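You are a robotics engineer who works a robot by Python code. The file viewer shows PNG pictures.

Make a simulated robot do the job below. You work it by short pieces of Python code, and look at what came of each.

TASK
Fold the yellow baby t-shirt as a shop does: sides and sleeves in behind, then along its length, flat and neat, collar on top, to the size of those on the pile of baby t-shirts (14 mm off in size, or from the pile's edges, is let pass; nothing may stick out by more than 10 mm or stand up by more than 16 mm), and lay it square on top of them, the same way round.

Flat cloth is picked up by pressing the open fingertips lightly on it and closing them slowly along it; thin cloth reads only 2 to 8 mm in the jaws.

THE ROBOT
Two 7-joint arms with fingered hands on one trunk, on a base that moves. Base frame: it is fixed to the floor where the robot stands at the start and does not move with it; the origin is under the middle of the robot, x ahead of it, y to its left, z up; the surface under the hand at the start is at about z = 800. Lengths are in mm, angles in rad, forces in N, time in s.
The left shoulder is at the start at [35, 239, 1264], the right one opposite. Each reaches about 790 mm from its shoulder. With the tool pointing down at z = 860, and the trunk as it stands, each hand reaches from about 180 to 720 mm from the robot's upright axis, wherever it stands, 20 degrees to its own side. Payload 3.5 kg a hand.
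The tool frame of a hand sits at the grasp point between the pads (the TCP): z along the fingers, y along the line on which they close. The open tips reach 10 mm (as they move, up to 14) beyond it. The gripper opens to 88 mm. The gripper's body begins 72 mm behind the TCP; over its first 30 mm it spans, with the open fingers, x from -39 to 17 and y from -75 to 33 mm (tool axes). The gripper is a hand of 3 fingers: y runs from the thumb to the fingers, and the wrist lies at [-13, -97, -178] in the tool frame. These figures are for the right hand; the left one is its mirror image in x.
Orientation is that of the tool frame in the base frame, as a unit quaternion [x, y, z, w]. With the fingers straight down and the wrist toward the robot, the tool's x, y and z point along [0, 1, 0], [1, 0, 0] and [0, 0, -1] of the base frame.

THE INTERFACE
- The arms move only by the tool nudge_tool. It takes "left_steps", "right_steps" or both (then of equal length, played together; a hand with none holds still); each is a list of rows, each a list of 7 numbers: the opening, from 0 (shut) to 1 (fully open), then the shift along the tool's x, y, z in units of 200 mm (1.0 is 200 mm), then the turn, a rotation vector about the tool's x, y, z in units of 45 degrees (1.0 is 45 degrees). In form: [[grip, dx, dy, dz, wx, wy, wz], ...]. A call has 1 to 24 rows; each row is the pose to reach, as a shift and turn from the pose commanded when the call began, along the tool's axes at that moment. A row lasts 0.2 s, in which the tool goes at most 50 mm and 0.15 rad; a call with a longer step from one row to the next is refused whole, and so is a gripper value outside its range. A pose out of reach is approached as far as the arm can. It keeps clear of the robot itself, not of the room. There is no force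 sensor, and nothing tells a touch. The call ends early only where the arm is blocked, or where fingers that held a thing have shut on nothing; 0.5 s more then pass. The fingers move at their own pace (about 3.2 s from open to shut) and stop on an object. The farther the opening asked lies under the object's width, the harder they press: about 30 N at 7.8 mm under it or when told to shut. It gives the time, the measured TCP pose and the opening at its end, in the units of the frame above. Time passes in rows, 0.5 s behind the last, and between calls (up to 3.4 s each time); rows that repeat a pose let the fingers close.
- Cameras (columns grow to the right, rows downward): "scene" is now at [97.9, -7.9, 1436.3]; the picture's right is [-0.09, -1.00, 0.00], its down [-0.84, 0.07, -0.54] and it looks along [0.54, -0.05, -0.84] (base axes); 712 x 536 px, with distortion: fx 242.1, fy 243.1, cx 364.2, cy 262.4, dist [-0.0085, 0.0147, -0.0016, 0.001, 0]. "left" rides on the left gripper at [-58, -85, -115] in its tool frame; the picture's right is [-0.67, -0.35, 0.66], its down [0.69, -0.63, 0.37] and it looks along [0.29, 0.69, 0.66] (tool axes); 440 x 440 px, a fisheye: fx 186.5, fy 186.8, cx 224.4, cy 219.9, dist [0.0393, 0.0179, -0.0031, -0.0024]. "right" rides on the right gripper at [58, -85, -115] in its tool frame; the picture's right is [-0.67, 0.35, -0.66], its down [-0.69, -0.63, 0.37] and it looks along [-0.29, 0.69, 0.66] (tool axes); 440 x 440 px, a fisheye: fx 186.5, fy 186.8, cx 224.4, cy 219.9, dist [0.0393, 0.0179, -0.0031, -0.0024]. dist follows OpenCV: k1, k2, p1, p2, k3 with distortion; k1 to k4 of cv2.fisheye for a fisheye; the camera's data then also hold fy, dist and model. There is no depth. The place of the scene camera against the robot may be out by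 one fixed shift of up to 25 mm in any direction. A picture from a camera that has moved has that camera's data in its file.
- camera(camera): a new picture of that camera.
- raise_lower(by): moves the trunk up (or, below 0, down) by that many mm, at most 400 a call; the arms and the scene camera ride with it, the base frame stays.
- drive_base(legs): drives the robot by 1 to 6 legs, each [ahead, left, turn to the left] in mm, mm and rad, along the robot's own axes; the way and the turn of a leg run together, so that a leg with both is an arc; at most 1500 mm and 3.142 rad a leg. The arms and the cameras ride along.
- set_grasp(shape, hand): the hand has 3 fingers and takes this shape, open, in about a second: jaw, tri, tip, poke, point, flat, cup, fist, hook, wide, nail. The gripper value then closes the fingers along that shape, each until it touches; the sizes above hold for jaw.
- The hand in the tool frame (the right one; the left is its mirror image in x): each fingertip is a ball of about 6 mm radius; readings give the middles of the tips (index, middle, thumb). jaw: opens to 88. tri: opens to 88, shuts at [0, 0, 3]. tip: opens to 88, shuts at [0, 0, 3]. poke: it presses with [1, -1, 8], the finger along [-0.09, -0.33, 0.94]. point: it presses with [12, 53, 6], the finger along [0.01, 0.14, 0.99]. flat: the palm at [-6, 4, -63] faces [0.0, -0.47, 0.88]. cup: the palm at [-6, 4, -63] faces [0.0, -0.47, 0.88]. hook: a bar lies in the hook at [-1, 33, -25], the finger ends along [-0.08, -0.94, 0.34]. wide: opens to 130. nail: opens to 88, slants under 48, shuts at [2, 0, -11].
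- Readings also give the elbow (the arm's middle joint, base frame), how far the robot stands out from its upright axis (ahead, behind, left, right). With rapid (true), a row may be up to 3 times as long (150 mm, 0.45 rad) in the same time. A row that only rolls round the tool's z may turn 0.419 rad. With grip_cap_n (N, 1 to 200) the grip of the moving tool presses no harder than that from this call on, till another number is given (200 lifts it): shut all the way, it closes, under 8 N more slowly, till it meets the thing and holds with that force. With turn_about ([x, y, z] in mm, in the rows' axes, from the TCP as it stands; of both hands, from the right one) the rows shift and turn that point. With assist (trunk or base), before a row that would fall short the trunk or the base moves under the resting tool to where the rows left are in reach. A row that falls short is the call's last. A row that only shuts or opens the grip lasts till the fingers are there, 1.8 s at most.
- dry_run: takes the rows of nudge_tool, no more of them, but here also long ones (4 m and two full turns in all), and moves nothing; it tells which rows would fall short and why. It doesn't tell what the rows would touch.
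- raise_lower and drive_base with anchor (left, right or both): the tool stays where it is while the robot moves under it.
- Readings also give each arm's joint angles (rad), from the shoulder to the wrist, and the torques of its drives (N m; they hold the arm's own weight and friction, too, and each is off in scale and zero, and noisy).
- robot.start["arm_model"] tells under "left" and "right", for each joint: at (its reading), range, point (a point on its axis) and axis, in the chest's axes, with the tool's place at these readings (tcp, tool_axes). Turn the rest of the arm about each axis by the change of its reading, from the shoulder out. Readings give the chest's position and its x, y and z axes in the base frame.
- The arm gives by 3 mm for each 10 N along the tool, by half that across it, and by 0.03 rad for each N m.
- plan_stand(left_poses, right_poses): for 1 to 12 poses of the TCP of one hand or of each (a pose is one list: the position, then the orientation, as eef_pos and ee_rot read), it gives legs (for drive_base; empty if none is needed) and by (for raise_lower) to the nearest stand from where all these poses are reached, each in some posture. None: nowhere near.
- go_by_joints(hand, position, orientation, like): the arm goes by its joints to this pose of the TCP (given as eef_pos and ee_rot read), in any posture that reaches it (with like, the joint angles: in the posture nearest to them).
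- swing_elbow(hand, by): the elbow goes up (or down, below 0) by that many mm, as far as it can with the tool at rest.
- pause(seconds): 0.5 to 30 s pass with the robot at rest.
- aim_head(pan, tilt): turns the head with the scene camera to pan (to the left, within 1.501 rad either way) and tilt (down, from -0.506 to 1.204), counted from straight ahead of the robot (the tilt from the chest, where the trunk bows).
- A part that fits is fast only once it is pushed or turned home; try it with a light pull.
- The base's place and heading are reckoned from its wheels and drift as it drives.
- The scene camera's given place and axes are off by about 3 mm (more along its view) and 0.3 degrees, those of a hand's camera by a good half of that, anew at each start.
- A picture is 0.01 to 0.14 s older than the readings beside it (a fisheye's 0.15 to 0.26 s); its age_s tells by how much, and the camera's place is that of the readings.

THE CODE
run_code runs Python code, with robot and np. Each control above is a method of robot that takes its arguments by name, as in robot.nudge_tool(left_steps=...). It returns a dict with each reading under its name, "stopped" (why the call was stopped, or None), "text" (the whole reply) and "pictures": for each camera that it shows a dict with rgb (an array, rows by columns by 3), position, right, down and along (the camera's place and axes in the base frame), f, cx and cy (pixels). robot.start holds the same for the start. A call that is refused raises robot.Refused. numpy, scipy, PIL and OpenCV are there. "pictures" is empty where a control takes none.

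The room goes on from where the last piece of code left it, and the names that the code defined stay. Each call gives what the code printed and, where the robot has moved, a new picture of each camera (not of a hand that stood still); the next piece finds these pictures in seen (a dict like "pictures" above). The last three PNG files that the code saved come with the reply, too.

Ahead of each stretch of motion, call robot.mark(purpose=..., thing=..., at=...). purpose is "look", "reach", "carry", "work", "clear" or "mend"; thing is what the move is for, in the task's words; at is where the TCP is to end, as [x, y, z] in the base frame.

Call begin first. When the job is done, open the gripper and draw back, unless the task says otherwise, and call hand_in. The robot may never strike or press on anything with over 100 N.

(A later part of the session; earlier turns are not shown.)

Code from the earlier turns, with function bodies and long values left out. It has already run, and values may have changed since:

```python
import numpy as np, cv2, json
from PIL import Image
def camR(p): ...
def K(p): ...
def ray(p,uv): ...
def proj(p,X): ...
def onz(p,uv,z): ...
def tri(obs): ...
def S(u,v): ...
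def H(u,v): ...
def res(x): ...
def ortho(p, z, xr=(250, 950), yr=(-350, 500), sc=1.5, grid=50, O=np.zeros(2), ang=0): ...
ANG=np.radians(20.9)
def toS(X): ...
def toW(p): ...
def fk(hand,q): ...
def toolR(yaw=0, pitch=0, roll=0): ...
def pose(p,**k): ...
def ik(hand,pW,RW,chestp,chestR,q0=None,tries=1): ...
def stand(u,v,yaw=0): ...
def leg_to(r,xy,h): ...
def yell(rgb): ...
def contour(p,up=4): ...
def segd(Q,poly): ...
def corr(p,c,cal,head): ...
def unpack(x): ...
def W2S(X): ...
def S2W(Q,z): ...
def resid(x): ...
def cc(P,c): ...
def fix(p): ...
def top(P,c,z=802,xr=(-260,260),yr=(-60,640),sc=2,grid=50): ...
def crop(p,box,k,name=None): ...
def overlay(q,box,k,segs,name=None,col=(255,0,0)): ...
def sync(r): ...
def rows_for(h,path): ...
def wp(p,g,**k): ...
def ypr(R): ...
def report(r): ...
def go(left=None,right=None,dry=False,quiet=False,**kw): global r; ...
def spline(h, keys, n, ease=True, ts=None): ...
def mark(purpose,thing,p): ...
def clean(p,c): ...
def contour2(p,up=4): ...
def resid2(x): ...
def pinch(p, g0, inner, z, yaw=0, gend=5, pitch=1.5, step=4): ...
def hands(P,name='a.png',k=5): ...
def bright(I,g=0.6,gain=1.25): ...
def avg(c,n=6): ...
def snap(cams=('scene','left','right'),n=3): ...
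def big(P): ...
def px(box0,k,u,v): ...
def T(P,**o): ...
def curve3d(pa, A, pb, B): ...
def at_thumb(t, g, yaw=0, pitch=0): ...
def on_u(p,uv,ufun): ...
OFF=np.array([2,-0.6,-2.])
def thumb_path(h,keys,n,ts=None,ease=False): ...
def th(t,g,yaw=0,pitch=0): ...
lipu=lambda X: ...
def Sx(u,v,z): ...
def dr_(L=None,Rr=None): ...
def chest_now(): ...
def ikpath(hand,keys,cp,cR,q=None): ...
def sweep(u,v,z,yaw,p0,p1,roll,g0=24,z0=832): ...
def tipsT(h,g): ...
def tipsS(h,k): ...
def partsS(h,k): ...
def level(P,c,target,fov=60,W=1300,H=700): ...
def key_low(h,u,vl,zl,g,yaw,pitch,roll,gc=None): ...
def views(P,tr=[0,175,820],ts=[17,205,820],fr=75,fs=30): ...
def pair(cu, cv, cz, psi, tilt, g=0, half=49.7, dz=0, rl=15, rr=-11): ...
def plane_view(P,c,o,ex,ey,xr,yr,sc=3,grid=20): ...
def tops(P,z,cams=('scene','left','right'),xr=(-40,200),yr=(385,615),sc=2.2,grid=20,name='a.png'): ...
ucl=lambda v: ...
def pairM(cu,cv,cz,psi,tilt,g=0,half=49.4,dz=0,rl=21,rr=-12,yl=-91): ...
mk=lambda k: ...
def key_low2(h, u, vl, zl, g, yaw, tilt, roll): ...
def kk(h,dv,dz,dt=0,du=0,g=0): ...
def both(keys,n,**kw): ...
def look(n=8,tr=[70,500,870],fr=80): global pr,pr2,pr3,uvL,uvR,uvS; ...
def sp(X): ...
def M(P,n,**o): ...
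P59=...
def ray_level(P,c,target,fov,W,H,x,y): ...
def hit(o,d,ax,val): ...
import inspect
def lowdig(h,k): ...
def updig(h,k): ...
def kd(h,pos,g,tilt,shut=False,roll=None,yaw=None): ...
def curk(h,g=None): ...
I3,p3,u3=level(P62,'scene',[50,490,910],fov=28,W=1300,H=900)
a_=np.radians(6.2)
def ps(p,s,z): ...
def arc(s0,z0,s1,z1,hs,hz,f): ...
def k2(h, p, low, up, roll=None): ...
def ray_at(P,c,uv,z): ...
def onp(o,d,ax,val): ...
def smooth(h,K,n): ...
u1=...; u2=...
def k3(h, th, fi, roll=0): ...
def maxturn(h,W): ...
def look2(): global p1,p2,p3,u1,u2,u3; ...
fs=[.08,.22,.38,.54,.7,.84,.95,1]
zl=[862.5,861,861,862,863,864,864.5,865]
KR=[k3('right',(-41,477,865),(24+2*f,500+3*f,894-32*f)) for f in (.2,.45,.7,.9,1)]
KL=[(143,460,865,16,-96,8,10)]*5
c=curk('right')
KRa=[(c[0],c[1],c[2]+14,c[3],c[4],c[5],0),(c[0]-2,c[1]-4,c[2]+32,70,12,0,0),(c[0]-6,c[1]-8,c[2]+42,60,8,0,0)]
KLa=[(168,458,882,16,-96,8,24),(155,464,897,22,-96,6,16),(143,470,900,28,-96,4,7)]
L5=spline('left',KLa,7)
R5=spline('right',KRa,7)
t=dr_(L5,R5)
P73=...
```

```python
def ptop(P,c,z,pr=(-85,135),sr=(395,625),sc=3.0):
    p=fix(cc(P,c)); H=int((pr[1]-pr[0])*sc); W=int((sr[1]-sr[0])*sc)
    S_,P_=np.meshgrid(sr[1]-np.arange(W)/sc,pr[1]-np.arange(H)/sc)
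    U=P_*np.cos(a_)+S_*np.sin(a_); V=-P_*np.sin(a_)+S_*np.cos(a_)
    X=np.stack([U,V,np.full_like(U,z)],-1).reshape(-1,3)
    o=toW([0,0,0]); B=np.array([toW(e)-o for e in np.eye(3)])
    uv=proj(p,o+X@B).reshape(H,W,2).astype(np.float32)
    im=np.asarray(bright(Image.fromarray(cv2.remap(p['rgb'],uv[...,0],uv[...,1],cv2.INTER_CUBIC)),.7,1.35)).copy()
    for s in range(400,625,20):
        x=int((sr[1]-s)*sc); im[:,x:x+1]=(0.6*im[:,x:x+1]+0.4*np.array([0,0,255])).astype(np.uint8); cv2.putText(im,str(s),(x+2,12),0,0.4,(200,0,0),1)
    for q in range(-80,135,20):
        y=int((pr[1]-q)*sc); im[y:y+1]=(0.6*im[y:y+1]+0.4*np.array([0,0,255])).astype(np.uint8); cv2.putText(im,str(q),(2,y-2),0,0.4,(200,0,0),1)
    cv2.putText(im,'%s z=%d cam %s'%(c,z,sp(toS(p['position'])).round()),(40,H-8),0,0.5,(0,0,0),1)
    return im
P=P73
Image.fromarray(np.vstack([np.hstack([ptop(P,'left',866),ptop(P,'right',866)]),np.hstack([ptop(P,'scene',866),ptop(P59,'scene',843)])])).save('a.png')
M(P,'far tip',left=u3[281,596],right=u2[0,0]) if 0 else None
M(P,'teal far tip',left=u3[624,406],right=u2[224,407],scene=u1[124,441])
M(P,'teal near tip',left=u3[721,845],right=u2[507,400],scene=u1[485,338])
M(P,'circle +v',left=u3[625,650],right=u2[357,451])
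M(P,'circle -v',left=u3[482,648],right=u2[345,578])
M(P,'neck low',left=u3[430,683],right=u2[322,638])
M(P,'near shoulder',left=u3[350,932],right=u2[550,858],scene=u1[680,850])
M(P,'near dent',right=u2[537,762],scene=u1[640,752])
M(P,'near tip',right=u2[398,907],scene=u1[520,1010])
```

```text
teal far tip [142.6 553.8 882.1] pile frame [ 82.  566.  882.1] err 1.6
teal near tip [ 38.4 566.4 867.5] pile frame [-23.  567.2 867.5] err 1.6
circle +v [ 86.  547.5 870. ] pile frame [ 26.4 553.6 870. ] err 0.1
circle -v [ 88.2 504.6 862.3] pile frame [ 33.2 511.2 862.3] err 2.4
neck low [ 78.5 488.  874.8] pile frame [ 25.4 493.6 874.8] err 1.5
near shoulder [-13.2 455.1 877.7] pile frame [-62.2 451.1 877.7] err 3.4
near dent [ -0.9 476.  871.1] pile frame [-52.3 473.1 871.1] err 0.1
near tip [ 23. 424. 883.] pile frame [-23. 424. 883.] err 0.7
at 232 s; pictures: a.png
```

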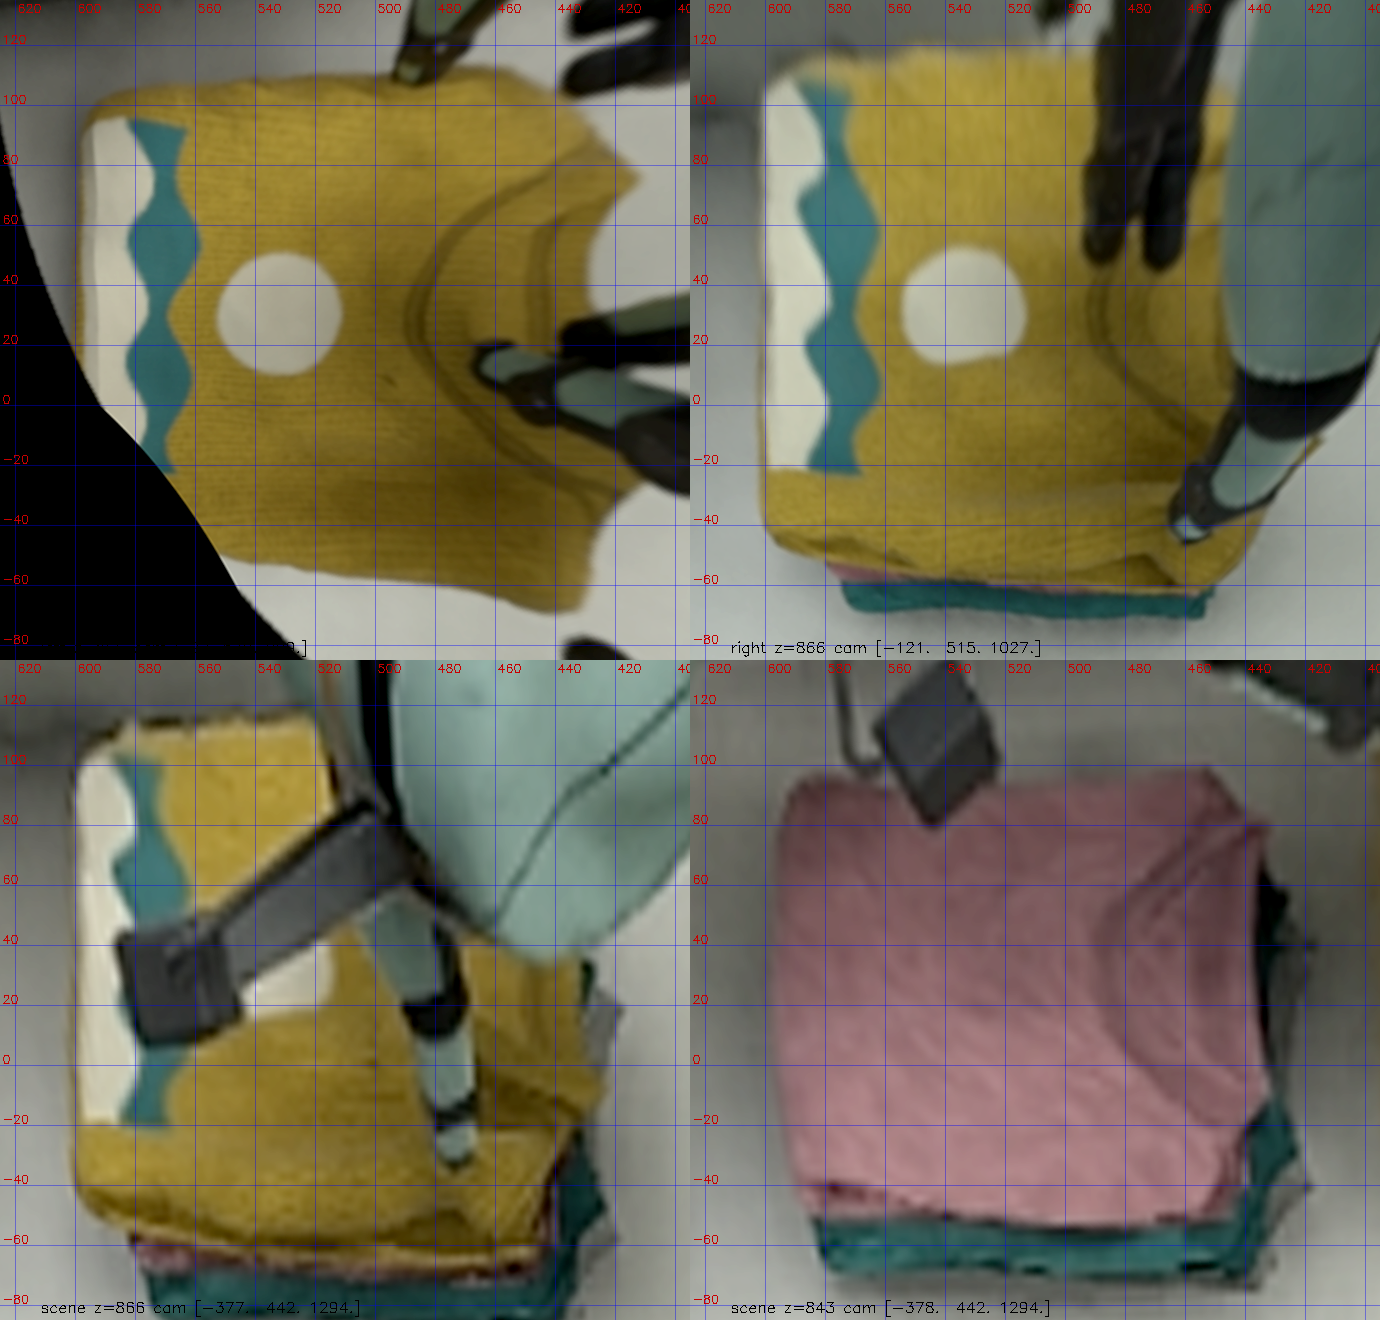

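```python
import linecache,re
ks=sorted([k for k in linecache.cache if re.fullmatch(r'code\d+',k)],key=lambda k:int(k[4:]))
print(len(ks),ks[0],ks[-1])
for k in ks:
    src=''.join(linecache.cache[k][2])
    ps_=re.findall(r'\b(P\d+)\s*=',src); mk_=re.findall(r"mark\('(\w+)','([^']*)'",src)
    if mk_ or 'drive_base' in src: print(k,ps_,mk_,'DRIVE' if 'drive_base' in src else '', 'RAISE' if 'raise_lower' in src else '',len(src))
```

```text
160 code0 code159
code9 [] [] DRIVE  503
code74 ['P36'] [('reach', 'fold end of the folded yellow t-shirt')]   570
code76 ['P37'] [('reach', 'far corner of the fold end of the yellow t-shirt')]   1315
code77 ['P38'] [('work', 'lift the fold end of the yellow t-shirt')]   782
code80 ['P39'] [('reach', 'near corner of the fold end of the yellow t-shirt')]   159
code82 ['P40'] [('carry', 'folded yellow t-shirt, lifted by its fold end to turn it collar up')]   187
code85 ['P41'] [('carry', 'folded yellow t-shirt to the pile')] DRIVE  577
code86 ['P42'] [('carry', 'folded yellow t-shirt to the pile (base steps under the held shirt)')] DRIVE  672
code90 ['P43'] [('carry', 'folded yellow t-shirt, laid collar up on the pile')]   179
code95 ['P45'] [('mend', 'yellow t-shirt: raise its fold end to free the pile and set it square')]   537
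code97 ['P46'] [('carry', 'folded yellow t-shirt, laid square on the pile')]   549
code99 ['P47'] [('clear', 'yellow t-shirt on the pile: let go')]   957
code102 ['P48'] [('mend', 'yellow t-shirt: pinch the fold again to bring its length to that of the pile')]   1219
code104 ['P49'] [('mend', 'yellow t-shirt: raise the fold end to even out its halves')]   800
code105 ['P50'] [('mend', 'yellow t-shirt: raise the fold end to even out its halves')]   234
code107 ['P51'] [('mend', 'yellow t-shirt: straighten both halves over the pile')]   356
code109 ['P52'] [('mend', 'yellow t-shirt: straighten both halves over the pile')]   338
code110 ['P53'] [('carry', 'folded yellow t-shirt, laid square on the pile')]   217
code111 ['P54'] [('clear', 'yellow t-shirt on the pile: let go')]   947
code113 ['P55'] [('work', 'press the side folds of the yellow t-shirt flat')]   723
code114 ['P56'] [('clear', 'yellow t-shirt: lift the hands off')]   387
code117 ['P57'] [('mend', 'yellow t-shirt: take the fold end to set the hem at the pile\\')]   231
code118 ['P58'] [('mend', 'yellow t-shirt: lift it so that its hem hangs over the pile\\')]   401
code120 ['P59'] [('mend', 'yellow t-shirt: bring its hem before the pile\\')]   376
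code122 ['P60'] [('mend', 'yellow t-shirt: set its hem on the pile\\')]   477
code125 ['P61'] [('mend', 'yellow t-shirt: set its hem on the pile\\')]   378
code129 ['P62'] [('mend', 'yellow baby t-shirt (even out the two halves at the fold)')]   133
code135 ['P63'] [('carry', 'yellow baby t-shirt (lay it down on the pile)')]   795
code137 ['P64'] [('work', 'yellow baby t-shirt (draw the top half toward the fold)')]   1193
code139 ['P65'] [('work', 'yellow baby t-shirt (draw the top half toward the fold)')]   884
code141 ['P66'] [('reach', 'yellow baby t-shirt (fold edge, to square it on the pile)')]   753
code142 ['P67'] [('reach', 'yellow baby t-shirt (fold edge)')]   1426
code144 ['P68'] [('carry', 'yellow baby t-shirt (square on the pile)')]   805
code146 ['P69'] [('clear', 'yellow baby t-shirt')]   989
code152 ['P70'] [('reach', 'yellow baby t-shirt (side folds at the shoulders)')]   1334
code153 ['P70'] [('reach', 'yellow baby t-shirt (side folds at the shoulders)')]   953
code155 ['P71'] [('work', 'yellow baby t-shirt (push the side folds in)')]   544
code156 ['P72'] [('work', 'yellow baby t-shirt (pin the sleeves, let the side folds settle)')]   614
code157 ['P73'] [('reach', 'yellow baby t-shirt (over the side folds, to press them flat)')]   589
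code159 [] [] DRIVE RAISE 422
at 232 s; pictures: none, as the robot has not moved
```

```python
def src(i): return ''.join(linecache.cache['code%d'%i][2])
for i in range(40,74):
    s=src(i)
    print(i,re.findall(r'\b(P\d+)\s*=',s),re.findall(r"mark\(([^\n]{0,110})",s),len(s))
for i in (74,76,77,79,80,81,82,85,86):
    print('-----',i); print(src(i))
```

```text
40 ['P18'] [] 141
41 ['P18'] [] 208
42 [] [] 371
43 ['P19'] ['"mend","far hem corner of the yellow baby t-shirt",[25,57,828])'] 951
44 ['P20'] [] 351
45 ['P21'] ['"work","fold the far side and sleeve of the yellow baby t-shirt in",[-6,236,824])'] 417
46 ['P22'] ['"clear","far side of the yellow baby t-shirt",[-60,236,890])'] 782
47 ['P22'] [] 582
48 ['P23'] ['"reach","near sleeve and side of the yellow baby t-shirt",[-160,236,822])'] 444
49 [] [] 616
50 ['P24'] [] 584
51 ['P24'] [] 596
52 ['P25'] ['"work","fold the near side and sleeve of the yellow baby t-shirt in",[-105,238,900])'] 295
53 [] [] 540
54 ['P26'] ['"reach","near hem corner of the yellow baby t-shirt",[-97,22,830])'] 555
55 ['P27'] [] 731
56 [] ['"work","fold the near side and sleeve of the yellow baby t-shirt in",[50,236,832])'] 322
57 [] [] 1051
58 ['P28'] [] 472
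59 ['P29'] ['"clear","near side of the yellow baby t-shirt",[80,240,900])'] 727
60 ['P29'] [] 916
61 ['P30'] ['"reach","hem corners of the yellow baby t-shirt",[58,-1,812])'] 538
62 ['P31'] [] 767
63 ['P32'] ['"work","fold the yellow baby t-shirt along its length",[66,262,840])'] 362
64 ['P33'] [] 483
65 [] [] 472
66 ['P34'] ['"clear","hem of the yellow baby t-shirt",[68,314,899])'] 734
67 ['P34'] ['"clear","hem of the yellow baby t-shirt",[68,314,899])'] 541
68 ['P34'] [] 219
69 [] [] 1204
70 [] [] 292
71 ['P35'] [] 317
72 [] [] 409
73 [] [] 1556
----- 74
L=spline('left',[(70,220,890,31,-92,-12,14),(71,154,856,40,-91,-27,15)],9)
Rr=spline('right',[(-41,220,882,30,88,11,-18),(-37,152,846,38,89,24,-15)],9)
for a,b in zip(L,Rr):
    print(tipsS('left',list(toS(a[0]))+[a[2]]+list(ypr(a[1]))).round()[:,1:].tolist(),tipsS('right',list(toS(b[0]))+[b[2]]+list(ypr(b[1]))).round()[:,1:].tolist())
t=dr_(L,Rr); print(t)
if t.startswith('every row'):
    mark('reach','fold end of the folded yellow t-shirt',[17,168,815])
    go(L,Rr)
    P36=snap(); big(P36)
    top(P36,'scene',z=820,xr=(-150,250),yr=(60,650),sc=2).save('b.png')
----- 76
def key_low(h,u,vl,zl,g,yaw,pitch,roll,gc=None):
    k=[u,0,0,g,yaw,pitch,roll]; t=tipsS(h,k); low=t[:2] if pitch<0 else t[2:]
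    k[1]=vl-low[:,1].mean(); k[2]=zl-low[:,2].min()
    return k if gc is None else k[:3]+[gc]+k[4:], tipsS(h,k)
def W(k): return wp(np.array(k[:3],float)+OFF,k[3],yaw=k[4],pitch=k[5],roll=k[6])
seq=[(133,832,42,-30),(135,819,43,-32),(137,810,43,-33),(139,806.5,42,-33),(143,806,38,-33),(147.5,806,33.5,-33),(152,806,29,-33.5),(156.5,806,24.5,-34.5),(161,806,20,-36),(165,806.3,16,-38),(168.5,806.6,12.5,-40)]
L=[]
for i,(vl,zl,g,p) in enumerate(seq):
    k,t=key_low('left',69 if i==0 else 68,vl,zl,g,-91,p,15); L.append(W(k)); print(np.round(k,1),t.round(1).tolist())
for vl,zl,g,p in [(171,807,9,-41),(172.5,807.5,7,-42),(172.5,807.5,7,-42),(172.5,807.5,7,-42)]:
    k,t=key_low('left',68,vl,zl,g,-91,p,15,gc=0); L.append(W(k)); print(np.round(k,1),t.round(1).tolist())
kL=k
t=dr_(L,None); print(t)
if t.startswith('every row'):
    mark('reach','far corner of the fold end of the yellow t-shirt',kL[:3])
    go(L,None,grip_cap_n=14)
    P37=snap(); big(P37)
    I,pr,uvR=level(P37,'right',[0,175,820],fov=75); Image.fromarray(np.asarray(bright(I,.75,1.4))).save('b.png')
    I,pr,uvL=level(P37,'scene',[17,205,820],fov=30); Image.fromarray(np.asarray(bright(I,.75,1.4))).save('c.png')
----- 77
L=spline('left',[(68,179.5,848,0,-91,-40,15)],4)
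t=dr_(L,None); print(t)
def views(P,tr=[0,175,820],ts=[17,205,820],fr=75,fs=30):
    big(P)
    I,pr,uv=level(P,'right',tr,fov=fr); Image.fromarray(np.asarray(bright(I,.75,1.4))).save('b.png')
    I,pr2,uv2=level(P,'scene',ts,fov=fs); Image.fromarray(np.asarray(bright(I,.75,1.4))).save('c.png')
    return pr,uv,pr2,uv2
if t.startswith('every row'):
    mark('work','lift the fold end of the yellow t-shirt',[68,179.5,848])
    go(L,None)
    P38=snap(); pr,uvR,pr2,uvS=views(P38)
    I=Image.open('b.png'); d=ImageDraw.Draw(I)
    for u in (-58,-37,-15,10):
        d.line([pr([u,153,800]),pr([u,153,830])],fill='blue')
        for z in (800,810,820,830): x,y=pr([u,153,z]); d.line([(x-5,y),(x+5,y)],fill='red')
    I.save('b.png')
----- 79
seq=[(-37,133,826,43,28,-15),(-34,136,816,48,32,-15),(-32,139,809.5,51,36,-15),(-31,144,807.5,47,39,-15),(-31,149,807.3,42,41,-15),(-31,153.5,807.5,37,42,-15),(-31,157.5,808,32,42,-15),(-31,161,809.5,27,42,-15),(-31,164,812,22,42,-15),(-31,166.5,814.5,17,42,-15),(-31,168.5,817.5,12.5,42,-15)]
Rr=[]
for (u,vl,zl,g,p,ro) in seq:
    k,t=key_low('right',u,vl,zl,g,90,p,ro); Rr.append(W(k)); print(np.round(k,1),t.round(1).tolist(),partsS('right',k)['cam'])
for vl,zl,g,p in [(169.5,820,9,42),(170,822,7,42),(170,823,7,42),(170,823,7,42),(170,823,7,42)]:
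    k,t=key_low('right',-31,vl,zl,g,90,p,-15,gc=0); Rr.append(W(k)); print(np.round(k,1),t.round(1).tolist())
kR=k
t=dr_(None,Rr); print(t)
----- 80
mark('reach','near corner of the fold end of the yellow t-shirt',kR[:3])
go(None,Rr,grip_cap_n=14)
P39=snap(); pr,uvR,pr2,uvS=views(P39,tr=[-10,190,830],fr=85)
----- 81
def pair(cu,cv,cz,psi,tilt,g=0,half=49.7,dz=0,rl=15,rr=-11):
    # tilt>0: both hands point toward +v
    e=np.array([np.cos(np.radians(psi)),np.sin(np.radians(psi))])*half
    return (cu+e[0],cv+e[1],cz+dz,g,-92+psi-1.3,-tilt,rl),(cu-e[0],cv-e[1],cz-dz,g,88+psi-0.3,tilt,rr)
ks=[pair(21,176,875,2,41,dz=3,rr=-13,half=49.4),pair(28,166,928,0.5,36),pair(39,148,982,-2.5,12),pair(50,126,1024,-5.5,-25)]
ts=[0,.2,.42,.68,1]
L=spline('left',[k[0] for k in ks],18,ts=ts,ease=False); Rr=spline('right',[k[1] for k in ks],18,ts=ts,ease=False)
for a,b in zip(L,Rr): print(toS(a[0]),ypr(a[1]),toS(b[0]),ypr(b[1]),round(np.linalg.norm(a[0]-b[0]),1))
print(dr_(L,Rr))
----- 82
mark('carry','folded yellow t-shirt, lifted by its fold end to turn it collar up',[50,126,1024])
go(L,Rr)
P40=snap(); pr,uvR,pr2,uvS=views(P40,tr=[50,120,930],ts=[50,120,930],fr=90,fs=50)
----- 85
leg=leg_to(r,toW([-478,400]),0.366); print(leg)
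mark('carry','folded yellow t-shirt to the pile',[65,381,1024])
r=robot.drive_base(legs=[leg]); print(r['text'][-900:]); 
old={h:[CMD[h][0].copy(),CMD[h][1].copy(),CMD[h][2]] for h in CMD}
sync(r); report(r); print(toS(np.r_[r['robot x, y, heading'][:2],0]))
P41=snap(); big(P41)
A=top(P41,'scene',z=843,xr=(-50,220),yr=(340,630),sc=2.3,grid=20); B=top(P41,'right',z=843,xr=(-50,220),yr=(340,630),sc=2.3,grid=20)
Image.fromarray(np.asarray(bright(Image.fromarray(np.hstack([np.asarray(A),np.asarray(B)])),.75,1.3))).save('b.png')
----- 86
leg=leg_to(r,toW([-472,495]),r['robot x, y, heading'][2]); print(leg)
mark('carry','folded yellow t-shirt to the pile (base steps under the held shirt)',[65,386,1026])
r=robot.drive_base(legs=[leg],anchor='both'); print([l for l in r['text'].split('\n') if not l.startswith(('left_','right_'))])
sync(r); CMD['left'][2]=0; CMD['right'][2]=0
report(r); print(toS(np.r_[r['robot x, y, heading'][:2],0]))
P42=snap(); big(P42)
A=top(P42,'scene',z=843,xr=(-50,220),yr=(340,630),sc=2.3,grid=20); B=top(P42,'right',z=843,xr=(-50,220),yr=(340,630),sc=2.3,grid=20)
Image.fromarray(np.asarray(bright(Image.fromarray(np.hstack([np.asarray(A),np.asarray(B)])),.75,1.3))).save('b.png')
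at 232 s; pictures: none, as the robot has not moved
```

```python
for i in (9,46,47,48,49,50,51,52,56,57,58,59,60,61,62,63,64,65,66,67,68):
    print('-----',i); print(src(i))
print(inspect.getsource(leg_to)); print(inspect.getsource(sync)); print(OFF, ANG, toS([0,0,0]))
```

```text
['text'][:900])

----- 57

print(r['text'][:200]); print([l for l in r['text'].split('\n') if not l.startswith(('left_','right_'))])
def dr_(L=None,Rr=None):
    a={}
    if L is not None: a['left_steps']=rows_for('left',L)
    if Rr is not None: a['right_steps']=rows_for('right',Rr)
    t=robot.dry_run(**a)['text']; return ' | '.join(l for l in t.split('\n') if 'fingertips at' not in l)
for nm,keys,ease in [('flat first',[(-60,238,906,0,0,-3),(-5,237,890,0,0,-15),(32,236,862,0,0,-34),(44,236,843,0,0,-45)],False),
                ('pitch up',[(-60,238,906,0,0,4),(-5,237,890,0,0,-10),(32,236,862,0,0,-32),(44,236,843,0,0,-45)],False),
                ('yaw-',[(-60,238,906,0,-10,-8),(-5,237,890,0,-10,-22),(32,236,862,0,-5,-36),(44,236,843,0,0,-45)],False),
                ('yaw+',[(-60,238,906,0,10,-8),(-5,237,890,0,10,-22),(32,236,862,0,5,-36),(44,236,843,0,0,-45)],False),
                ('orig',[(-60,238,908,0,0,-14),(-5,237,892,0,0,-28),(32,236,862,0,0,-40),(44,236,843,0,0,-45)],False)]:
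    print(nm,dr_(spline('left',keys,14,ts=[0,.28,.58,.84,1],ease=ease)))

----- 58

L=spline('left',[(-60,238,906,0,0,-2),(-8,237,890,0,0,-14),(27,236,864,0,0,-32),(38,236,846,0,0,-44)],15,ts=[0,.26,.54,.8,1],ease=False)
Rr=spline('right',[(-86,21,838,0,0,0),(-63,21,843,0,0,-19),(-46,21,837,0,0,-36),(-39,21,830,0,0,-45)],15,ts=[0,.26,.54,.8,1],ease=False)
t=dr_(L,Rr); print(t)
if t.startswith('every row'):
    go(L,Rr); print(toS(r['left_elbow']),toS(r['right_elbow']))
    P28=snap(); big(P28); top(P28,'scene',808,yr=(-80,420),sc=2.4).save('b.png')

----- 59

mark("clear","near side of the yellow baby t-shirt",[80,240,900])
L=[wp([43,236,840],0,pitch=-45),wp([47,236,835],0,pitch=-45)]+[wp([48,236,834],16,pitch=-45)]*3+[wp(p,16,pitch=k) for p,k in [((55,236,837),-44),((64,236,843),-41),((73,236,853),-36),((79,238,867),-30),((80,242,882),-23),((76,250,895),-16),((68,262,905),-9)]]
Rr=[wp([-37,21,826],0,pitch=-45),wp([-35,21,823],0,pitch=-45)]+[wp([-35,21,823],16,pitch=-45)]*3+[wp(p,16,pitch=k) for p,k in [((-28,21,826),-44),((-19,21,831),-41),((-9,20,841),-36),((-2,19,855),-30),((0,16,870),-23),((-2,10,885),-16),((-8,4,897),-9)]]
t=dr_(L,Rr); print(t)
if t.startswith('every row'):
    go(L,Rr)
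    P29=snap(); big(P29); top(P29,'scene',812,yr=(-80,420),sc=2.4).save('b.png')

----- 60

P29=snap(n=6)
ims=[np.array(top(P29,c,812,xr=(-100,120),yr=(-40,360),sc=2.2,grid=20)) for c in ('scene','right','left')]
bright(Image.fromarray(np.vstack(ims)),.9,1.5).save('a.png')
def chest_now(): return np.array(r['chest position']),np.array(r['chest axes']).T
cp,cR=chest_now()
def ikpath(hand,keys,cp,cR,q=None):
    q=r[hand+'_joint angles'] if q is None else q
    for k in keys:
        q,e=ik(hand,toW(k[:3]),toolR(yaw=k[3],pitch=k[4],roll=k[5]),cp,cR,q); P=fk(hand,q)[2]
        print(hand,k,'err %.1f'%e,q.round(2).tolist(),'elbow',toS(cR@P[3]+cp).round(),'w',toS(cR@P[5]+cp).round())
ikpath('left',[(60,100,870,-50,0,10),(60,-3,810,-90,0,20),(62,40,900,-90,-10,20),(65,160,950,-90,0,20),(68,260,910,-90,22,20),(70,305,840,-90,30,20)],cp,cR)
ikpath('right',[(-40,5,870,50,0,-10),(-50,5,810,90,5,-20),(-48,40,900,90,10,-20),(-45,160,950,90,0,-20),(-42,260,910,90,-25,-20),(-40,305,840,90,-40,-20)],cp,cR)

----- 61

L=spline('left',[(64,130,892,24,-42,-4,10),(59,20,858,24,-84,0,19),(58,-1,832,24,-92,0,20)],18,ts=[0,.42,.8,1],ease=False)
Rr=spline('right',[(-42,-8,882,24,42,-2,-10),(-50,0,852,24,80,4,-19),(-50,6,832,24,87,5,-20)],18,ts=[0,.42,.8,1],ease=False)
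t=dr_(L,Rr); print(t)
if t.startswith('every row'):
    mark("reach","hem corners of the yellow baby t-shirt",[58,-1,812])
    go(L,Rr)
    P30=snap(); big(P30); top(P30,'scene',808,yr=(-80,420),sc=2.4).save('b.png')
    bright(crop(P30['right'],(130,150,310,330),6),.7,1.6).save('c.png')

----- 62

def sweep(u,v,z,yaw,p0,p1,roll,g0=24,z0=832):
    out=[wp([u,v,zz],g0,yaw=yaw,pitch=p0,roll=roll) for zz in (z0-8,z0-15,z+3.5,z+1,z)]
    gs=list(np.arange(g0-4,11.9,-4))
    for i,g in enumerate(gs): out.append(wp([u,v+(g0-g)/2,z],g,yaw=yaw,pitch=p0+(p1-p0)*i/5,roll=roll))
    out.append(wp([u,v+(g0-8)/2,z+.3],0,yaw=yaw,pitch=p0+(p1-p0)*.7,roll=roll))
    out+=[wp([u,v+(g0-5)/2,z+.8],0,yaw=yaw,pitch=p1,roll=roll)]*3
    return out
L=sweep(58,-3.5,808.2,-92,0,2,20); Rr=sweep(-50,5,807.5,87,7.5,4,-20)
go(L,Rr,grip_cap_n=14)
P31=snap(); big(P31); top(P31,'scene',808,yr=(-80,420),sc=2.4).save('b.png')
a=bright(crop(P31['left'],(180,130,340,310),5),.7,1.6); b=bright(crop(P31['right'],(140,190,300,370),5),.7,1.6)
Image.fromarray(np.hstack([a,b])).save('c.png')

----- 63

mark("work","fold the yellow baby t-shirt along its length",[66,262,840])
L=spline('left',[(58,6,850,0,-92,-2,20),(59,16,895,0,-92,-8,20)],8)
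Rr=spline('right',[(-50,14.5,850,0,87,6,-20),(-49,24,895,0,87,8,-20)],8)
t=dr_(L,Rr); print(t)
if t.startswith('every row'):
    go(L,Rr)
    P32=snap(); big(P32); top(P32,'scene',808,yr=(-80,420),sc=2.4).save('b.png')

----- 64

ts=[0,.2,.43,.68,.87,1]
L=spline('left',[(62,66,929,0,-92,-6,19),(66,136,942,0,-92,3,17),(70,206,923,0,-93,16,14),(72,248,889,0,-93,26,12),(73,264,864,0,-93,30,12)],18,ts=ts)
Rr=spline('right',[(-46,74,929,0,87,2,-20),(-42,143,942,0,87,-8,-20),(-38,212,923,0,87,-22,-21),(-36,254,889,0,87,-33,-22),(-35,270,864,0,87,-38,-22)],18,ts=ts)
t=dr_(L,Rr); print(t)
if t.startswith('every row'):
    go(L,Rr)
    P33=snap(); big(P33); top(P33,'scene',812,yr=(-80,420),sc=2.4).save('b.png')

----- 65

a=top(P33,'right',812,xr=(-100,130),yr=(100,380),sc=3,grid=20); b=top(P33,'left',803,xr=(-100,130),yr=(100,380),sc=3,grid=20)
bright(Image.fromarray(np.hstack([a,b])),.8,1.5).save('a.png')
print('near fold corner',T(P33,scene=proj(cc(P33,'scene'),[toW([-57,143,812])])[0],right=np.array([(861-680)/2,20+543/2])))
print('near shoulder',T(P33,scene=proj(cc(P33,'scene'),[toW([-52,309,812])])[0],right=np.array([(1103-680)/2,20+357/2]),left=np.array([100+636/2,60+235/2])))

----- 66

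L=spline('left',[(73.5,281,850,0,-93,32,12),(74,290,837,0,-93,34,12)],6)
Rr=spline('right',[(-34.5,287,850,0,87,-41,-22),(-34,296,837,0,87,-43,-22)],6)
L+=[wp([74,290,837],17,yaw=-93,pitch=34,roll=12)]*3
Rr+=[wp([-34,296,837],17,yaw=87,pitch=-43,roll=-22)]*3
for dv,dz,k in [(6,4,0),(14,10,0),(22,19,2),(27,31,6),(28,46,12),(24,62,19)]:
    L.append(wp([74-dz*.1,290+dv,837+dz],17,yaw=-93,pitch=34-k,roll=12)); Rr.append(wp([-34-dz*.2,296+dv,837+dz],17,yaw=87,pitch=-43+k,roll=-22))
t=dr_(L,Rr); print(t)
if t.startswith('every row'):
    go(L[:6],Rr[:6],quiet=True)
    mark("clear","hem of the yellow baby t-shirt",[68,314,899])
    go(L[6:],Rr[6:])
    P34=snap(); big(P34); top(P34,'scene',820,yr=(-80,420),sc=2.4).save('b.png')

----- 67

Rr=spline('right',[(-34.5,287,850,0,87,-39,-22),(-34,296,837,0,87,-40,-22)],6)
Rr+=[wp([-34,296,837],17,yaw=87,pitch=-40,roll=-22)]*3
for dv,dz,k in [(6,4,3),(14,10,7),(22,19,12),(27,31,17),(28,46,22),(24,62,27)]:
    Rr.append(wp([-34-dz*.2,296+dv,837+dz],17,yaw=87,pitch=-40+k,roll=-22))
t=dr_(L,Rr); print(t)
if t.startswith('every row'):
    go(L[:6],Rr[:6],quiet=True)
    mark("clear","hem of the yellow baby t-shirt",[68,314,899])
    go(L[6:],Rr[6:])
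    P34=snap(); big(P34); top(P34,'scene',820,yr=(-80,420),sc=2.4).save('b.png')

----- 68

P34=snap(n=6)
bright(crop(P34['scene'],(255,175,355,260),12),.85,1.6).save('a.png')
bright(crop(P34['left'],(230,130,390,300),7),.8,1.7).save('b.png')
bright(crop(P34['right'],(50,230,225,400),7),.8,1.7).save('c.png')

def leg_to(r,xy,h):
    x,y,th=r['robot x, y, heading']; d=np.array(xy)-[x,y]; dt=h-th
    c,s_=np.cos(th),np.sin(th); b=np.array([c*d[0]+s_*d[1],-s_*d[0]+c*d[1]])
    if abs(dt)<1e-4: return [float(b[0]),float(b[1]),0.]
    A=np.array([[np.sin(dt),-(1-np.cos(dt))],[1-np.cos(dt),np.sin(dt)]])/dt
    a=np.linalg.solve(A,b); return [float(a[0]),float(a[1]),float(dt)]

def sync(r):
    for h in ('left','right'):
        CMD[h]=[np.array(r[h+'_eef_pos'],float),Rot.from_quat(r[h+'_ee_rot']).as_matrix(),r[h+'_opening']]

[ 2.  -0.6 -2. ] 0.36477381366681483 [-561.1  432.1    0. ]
at 232 s; pictures: none, as the robot has not moved
```

```python
W_=[]
for n in ('P22','P23','P24','P25','P28','P29','P31','P32','P33','P34','P39','P40'):
    Pp=globals()[n]
    I,_,_=level(Pp,'scene',[0,190,830],fov=62,W=520,H=360)
    I=np.asarray(I).copy(); cv2.putText(I,n,(5,25),0,0.8,(255,0,0),2); W_.append(I)
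Image.fromarray(np.vstack([np.hstack(W_[i:i+3]) for i in (0,3,6,9)])).save('a.png')
W_=[]
for n in ('P41','P42','P43','P44','P45','P46','P47','P48','P49','P50','P51','P52'):
    Pp=globals()[n]
    I,_,_=level(Pp,'scene',[60,470,900],fov=45,W=520,H=360)
    I=np.asarray(I).copy(); cv2.putText(I,n,(5,25),0,0.8,(255,0,0),2); W_.append(I)
Image.fromarray(np.vstack([np.hstack(W_[i:i+3]) for i in (0,3,6,9)])).save('b.png')
for n in ('P22','P29','P34','P40','P42'): print(n,toS(cc(globals()[n],'scene')['position']))
```

```text
P22 [-354.3  130.8 1294.1]
P29 [-354.1  130.9 1294.5]
P34 [-352.4  132.5 1293.7]
P40 [-352.   131.2 1294.3]
P42 [-327.8  479.3 1294.3]
at 232 s; pictures: a.png, b.png
```

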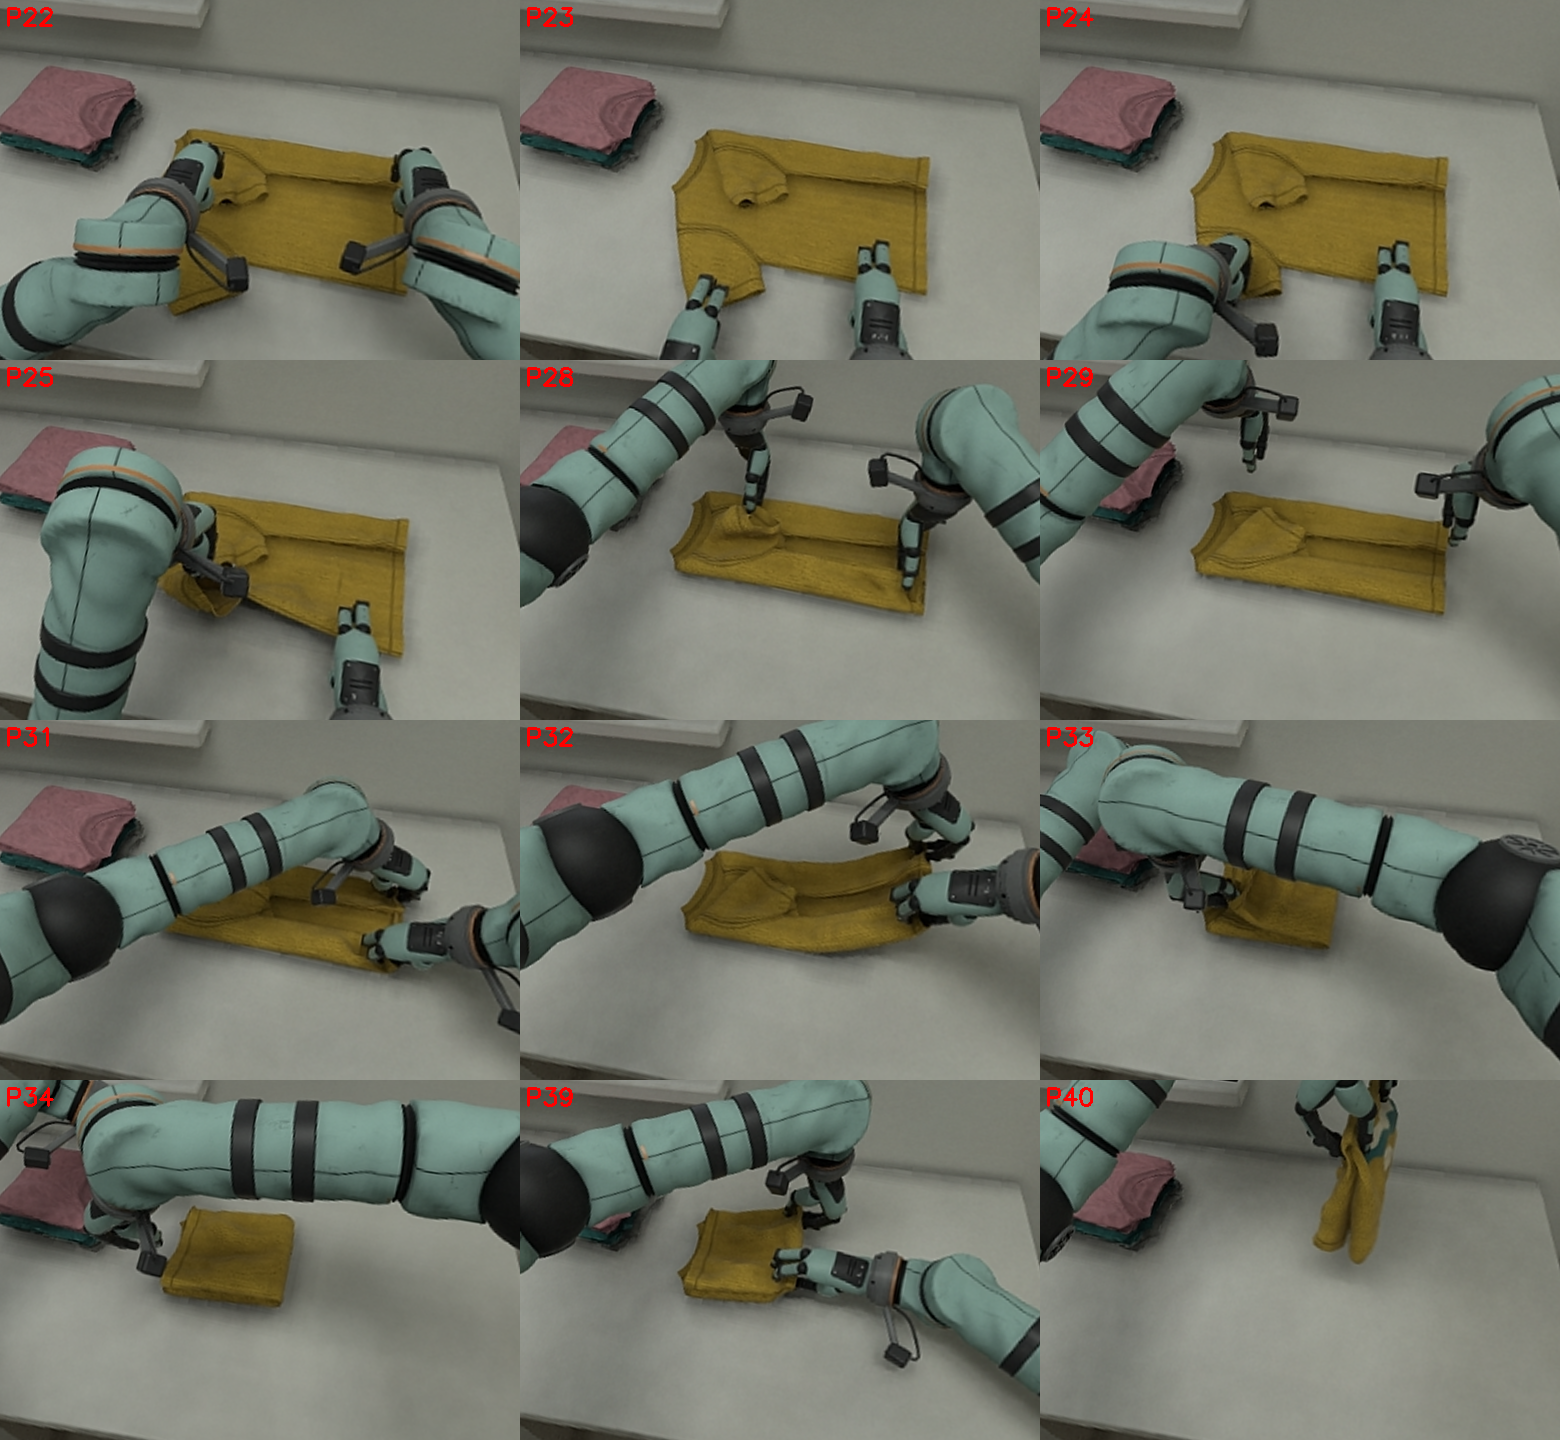

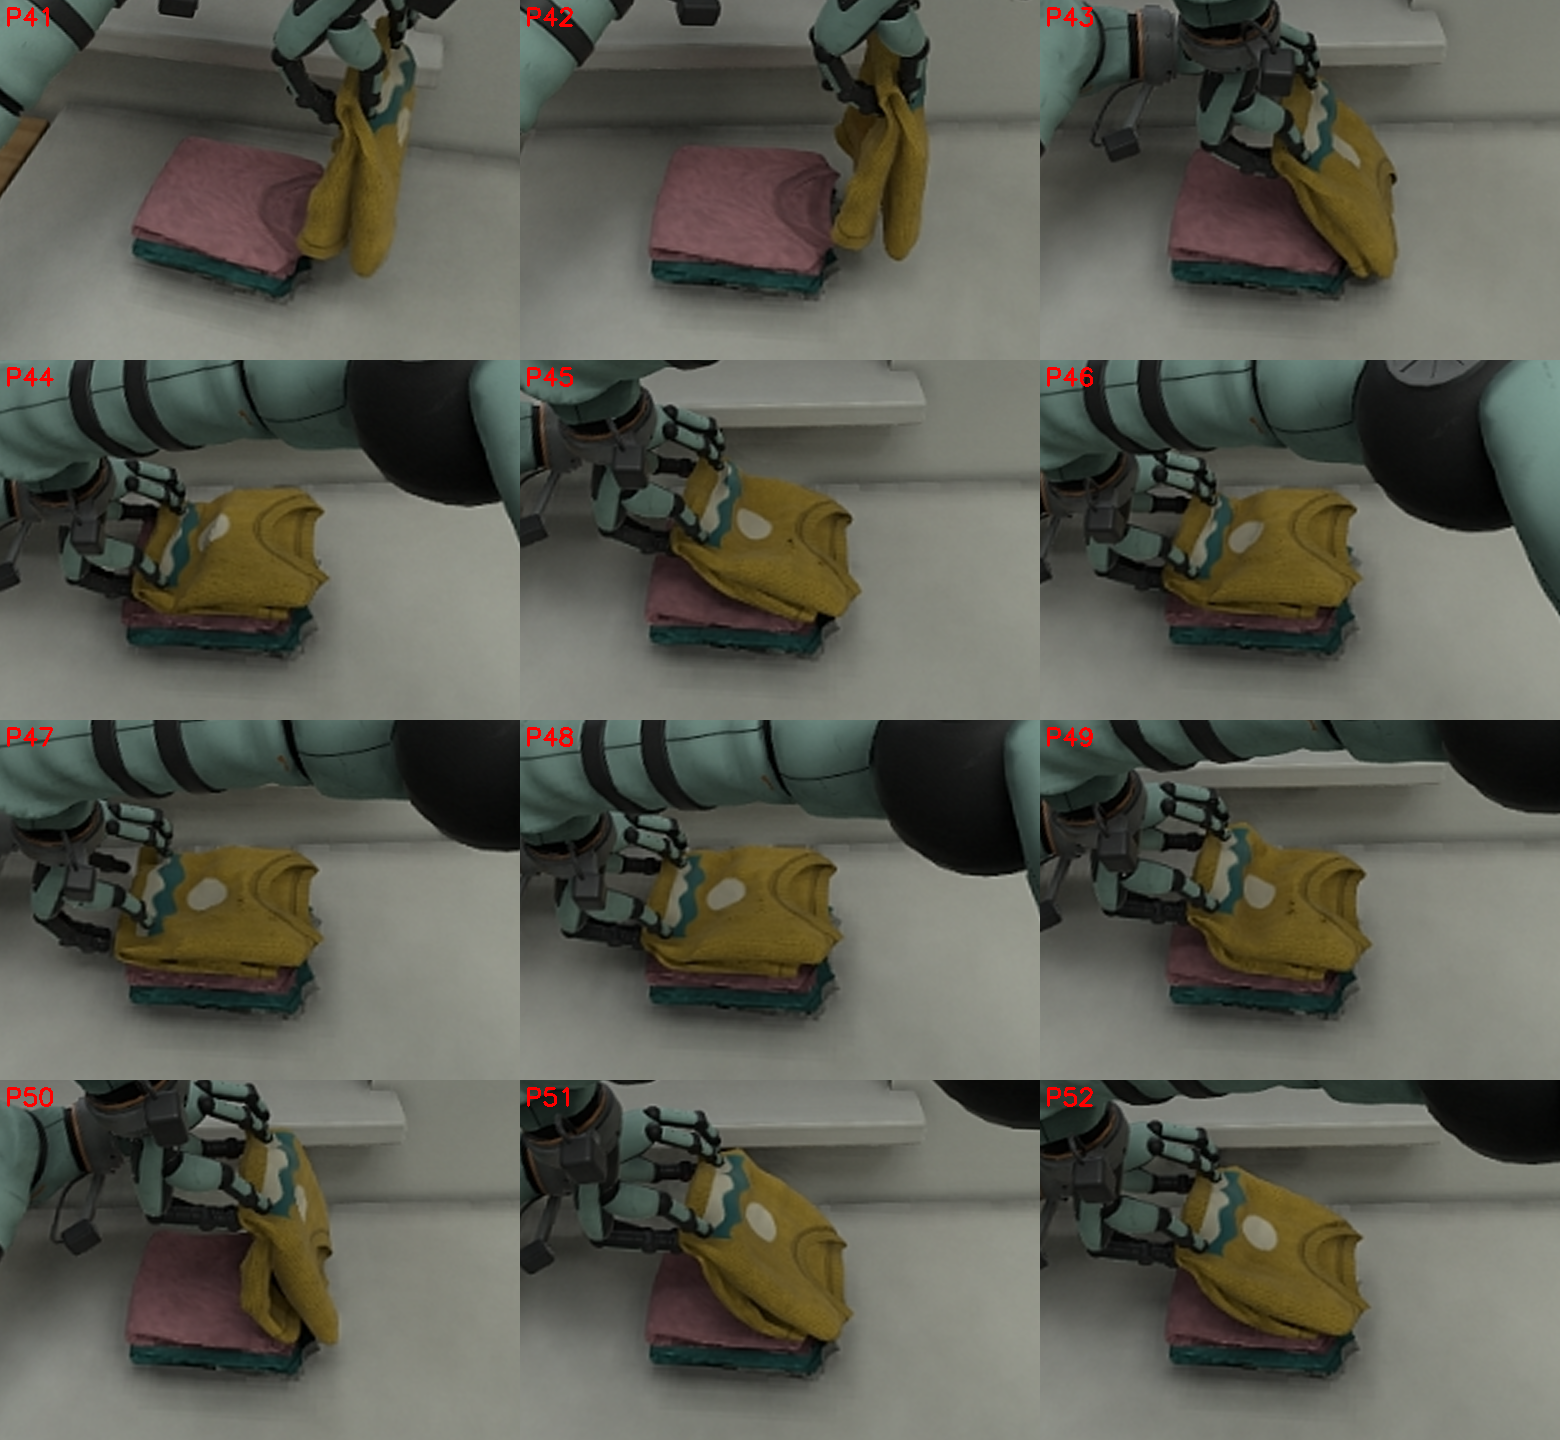

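```python
W_=[]
for n,tg in (('P42',[60,390,920]),('P43',[60,450,890]),('P50',[60,470,900]),('P57',[60,480,870]),('P58',[60,440,910]),('P59',[60,380,900]),('P60',[60,460,900]),('P61',[60,470,900])):
    Pp=globals()[n]
    I,_,_=level(Pp,'scene',tg,fov=22,W=390,H=560)
    I=np.asarray(bright(I,.7,1.4)).copy(); cv2.putText(I,n,(5,25),0,0.8,(255,0,0),2); W_.append(I)
Image.fromarray(np.vstack([np.hstack(W_[:4]),np.hstack(W_[4:])])).save('a.png')
W_=[]
for n,tg in (('P42',[40,390,900]),('P43',[40,450,880]),('P50',[40,470,890]),('P57',[40,480,870]),('P58',[40,440,890]),('P59',[40,380,880]),('P60',[40,460,880]),('P61',[40,470,880])):
    Pp=globals()[n]
    I,_,_=level(Pp,'right',tg,fov=55,W=390,H=500)
    I=np.asarray(bright(I,.7,1.4)).copy(); cv2.putText(I,n,(5,25),0,0.8,(255,0,0),2); W_.append(I)
Image.fromarray(np.vstack([np.hstack(W_[:4]),np.hstack(W_[4:])])).save('b.png')
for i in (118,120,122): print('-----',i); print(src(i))
```

```text
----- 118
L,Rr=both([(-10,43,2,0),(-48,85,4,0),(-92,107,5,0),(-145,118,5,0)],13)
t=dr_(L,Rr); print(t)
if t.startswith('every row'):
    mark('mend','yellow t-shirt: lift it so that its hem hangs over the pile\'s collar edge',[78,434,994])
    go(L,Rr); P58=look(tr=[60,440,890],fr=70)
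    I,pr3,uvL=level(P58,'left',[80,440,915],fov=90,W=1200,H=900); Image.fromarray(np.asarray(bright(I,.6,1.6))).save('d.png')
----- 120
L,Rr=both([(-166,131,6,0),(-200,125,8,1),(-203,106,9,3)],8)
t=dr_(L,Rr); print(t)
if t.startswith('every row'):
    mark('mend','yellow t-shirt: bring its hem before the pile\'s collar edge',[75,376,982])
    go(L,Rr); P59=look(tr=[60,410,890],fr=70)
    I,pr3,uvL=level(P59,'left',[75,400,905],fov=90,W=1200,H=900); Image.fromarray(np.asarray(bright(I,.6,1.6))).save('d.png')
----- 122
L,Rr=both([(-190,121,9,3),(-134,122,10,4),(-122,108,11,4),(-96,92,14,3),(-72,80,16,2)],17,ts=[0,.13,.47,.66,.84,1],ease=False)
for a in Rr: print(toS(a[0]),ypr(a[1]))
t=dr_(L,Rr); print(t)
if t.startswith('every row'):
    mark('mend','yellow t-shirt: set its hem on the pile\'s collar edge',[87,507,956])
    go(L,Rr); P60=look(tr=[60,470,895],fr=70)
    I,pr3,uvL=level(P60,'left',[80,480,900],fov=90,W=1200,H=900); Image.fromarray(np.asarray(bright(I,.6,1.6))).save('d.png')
at 232 s; pictures: a.png, b.png
```

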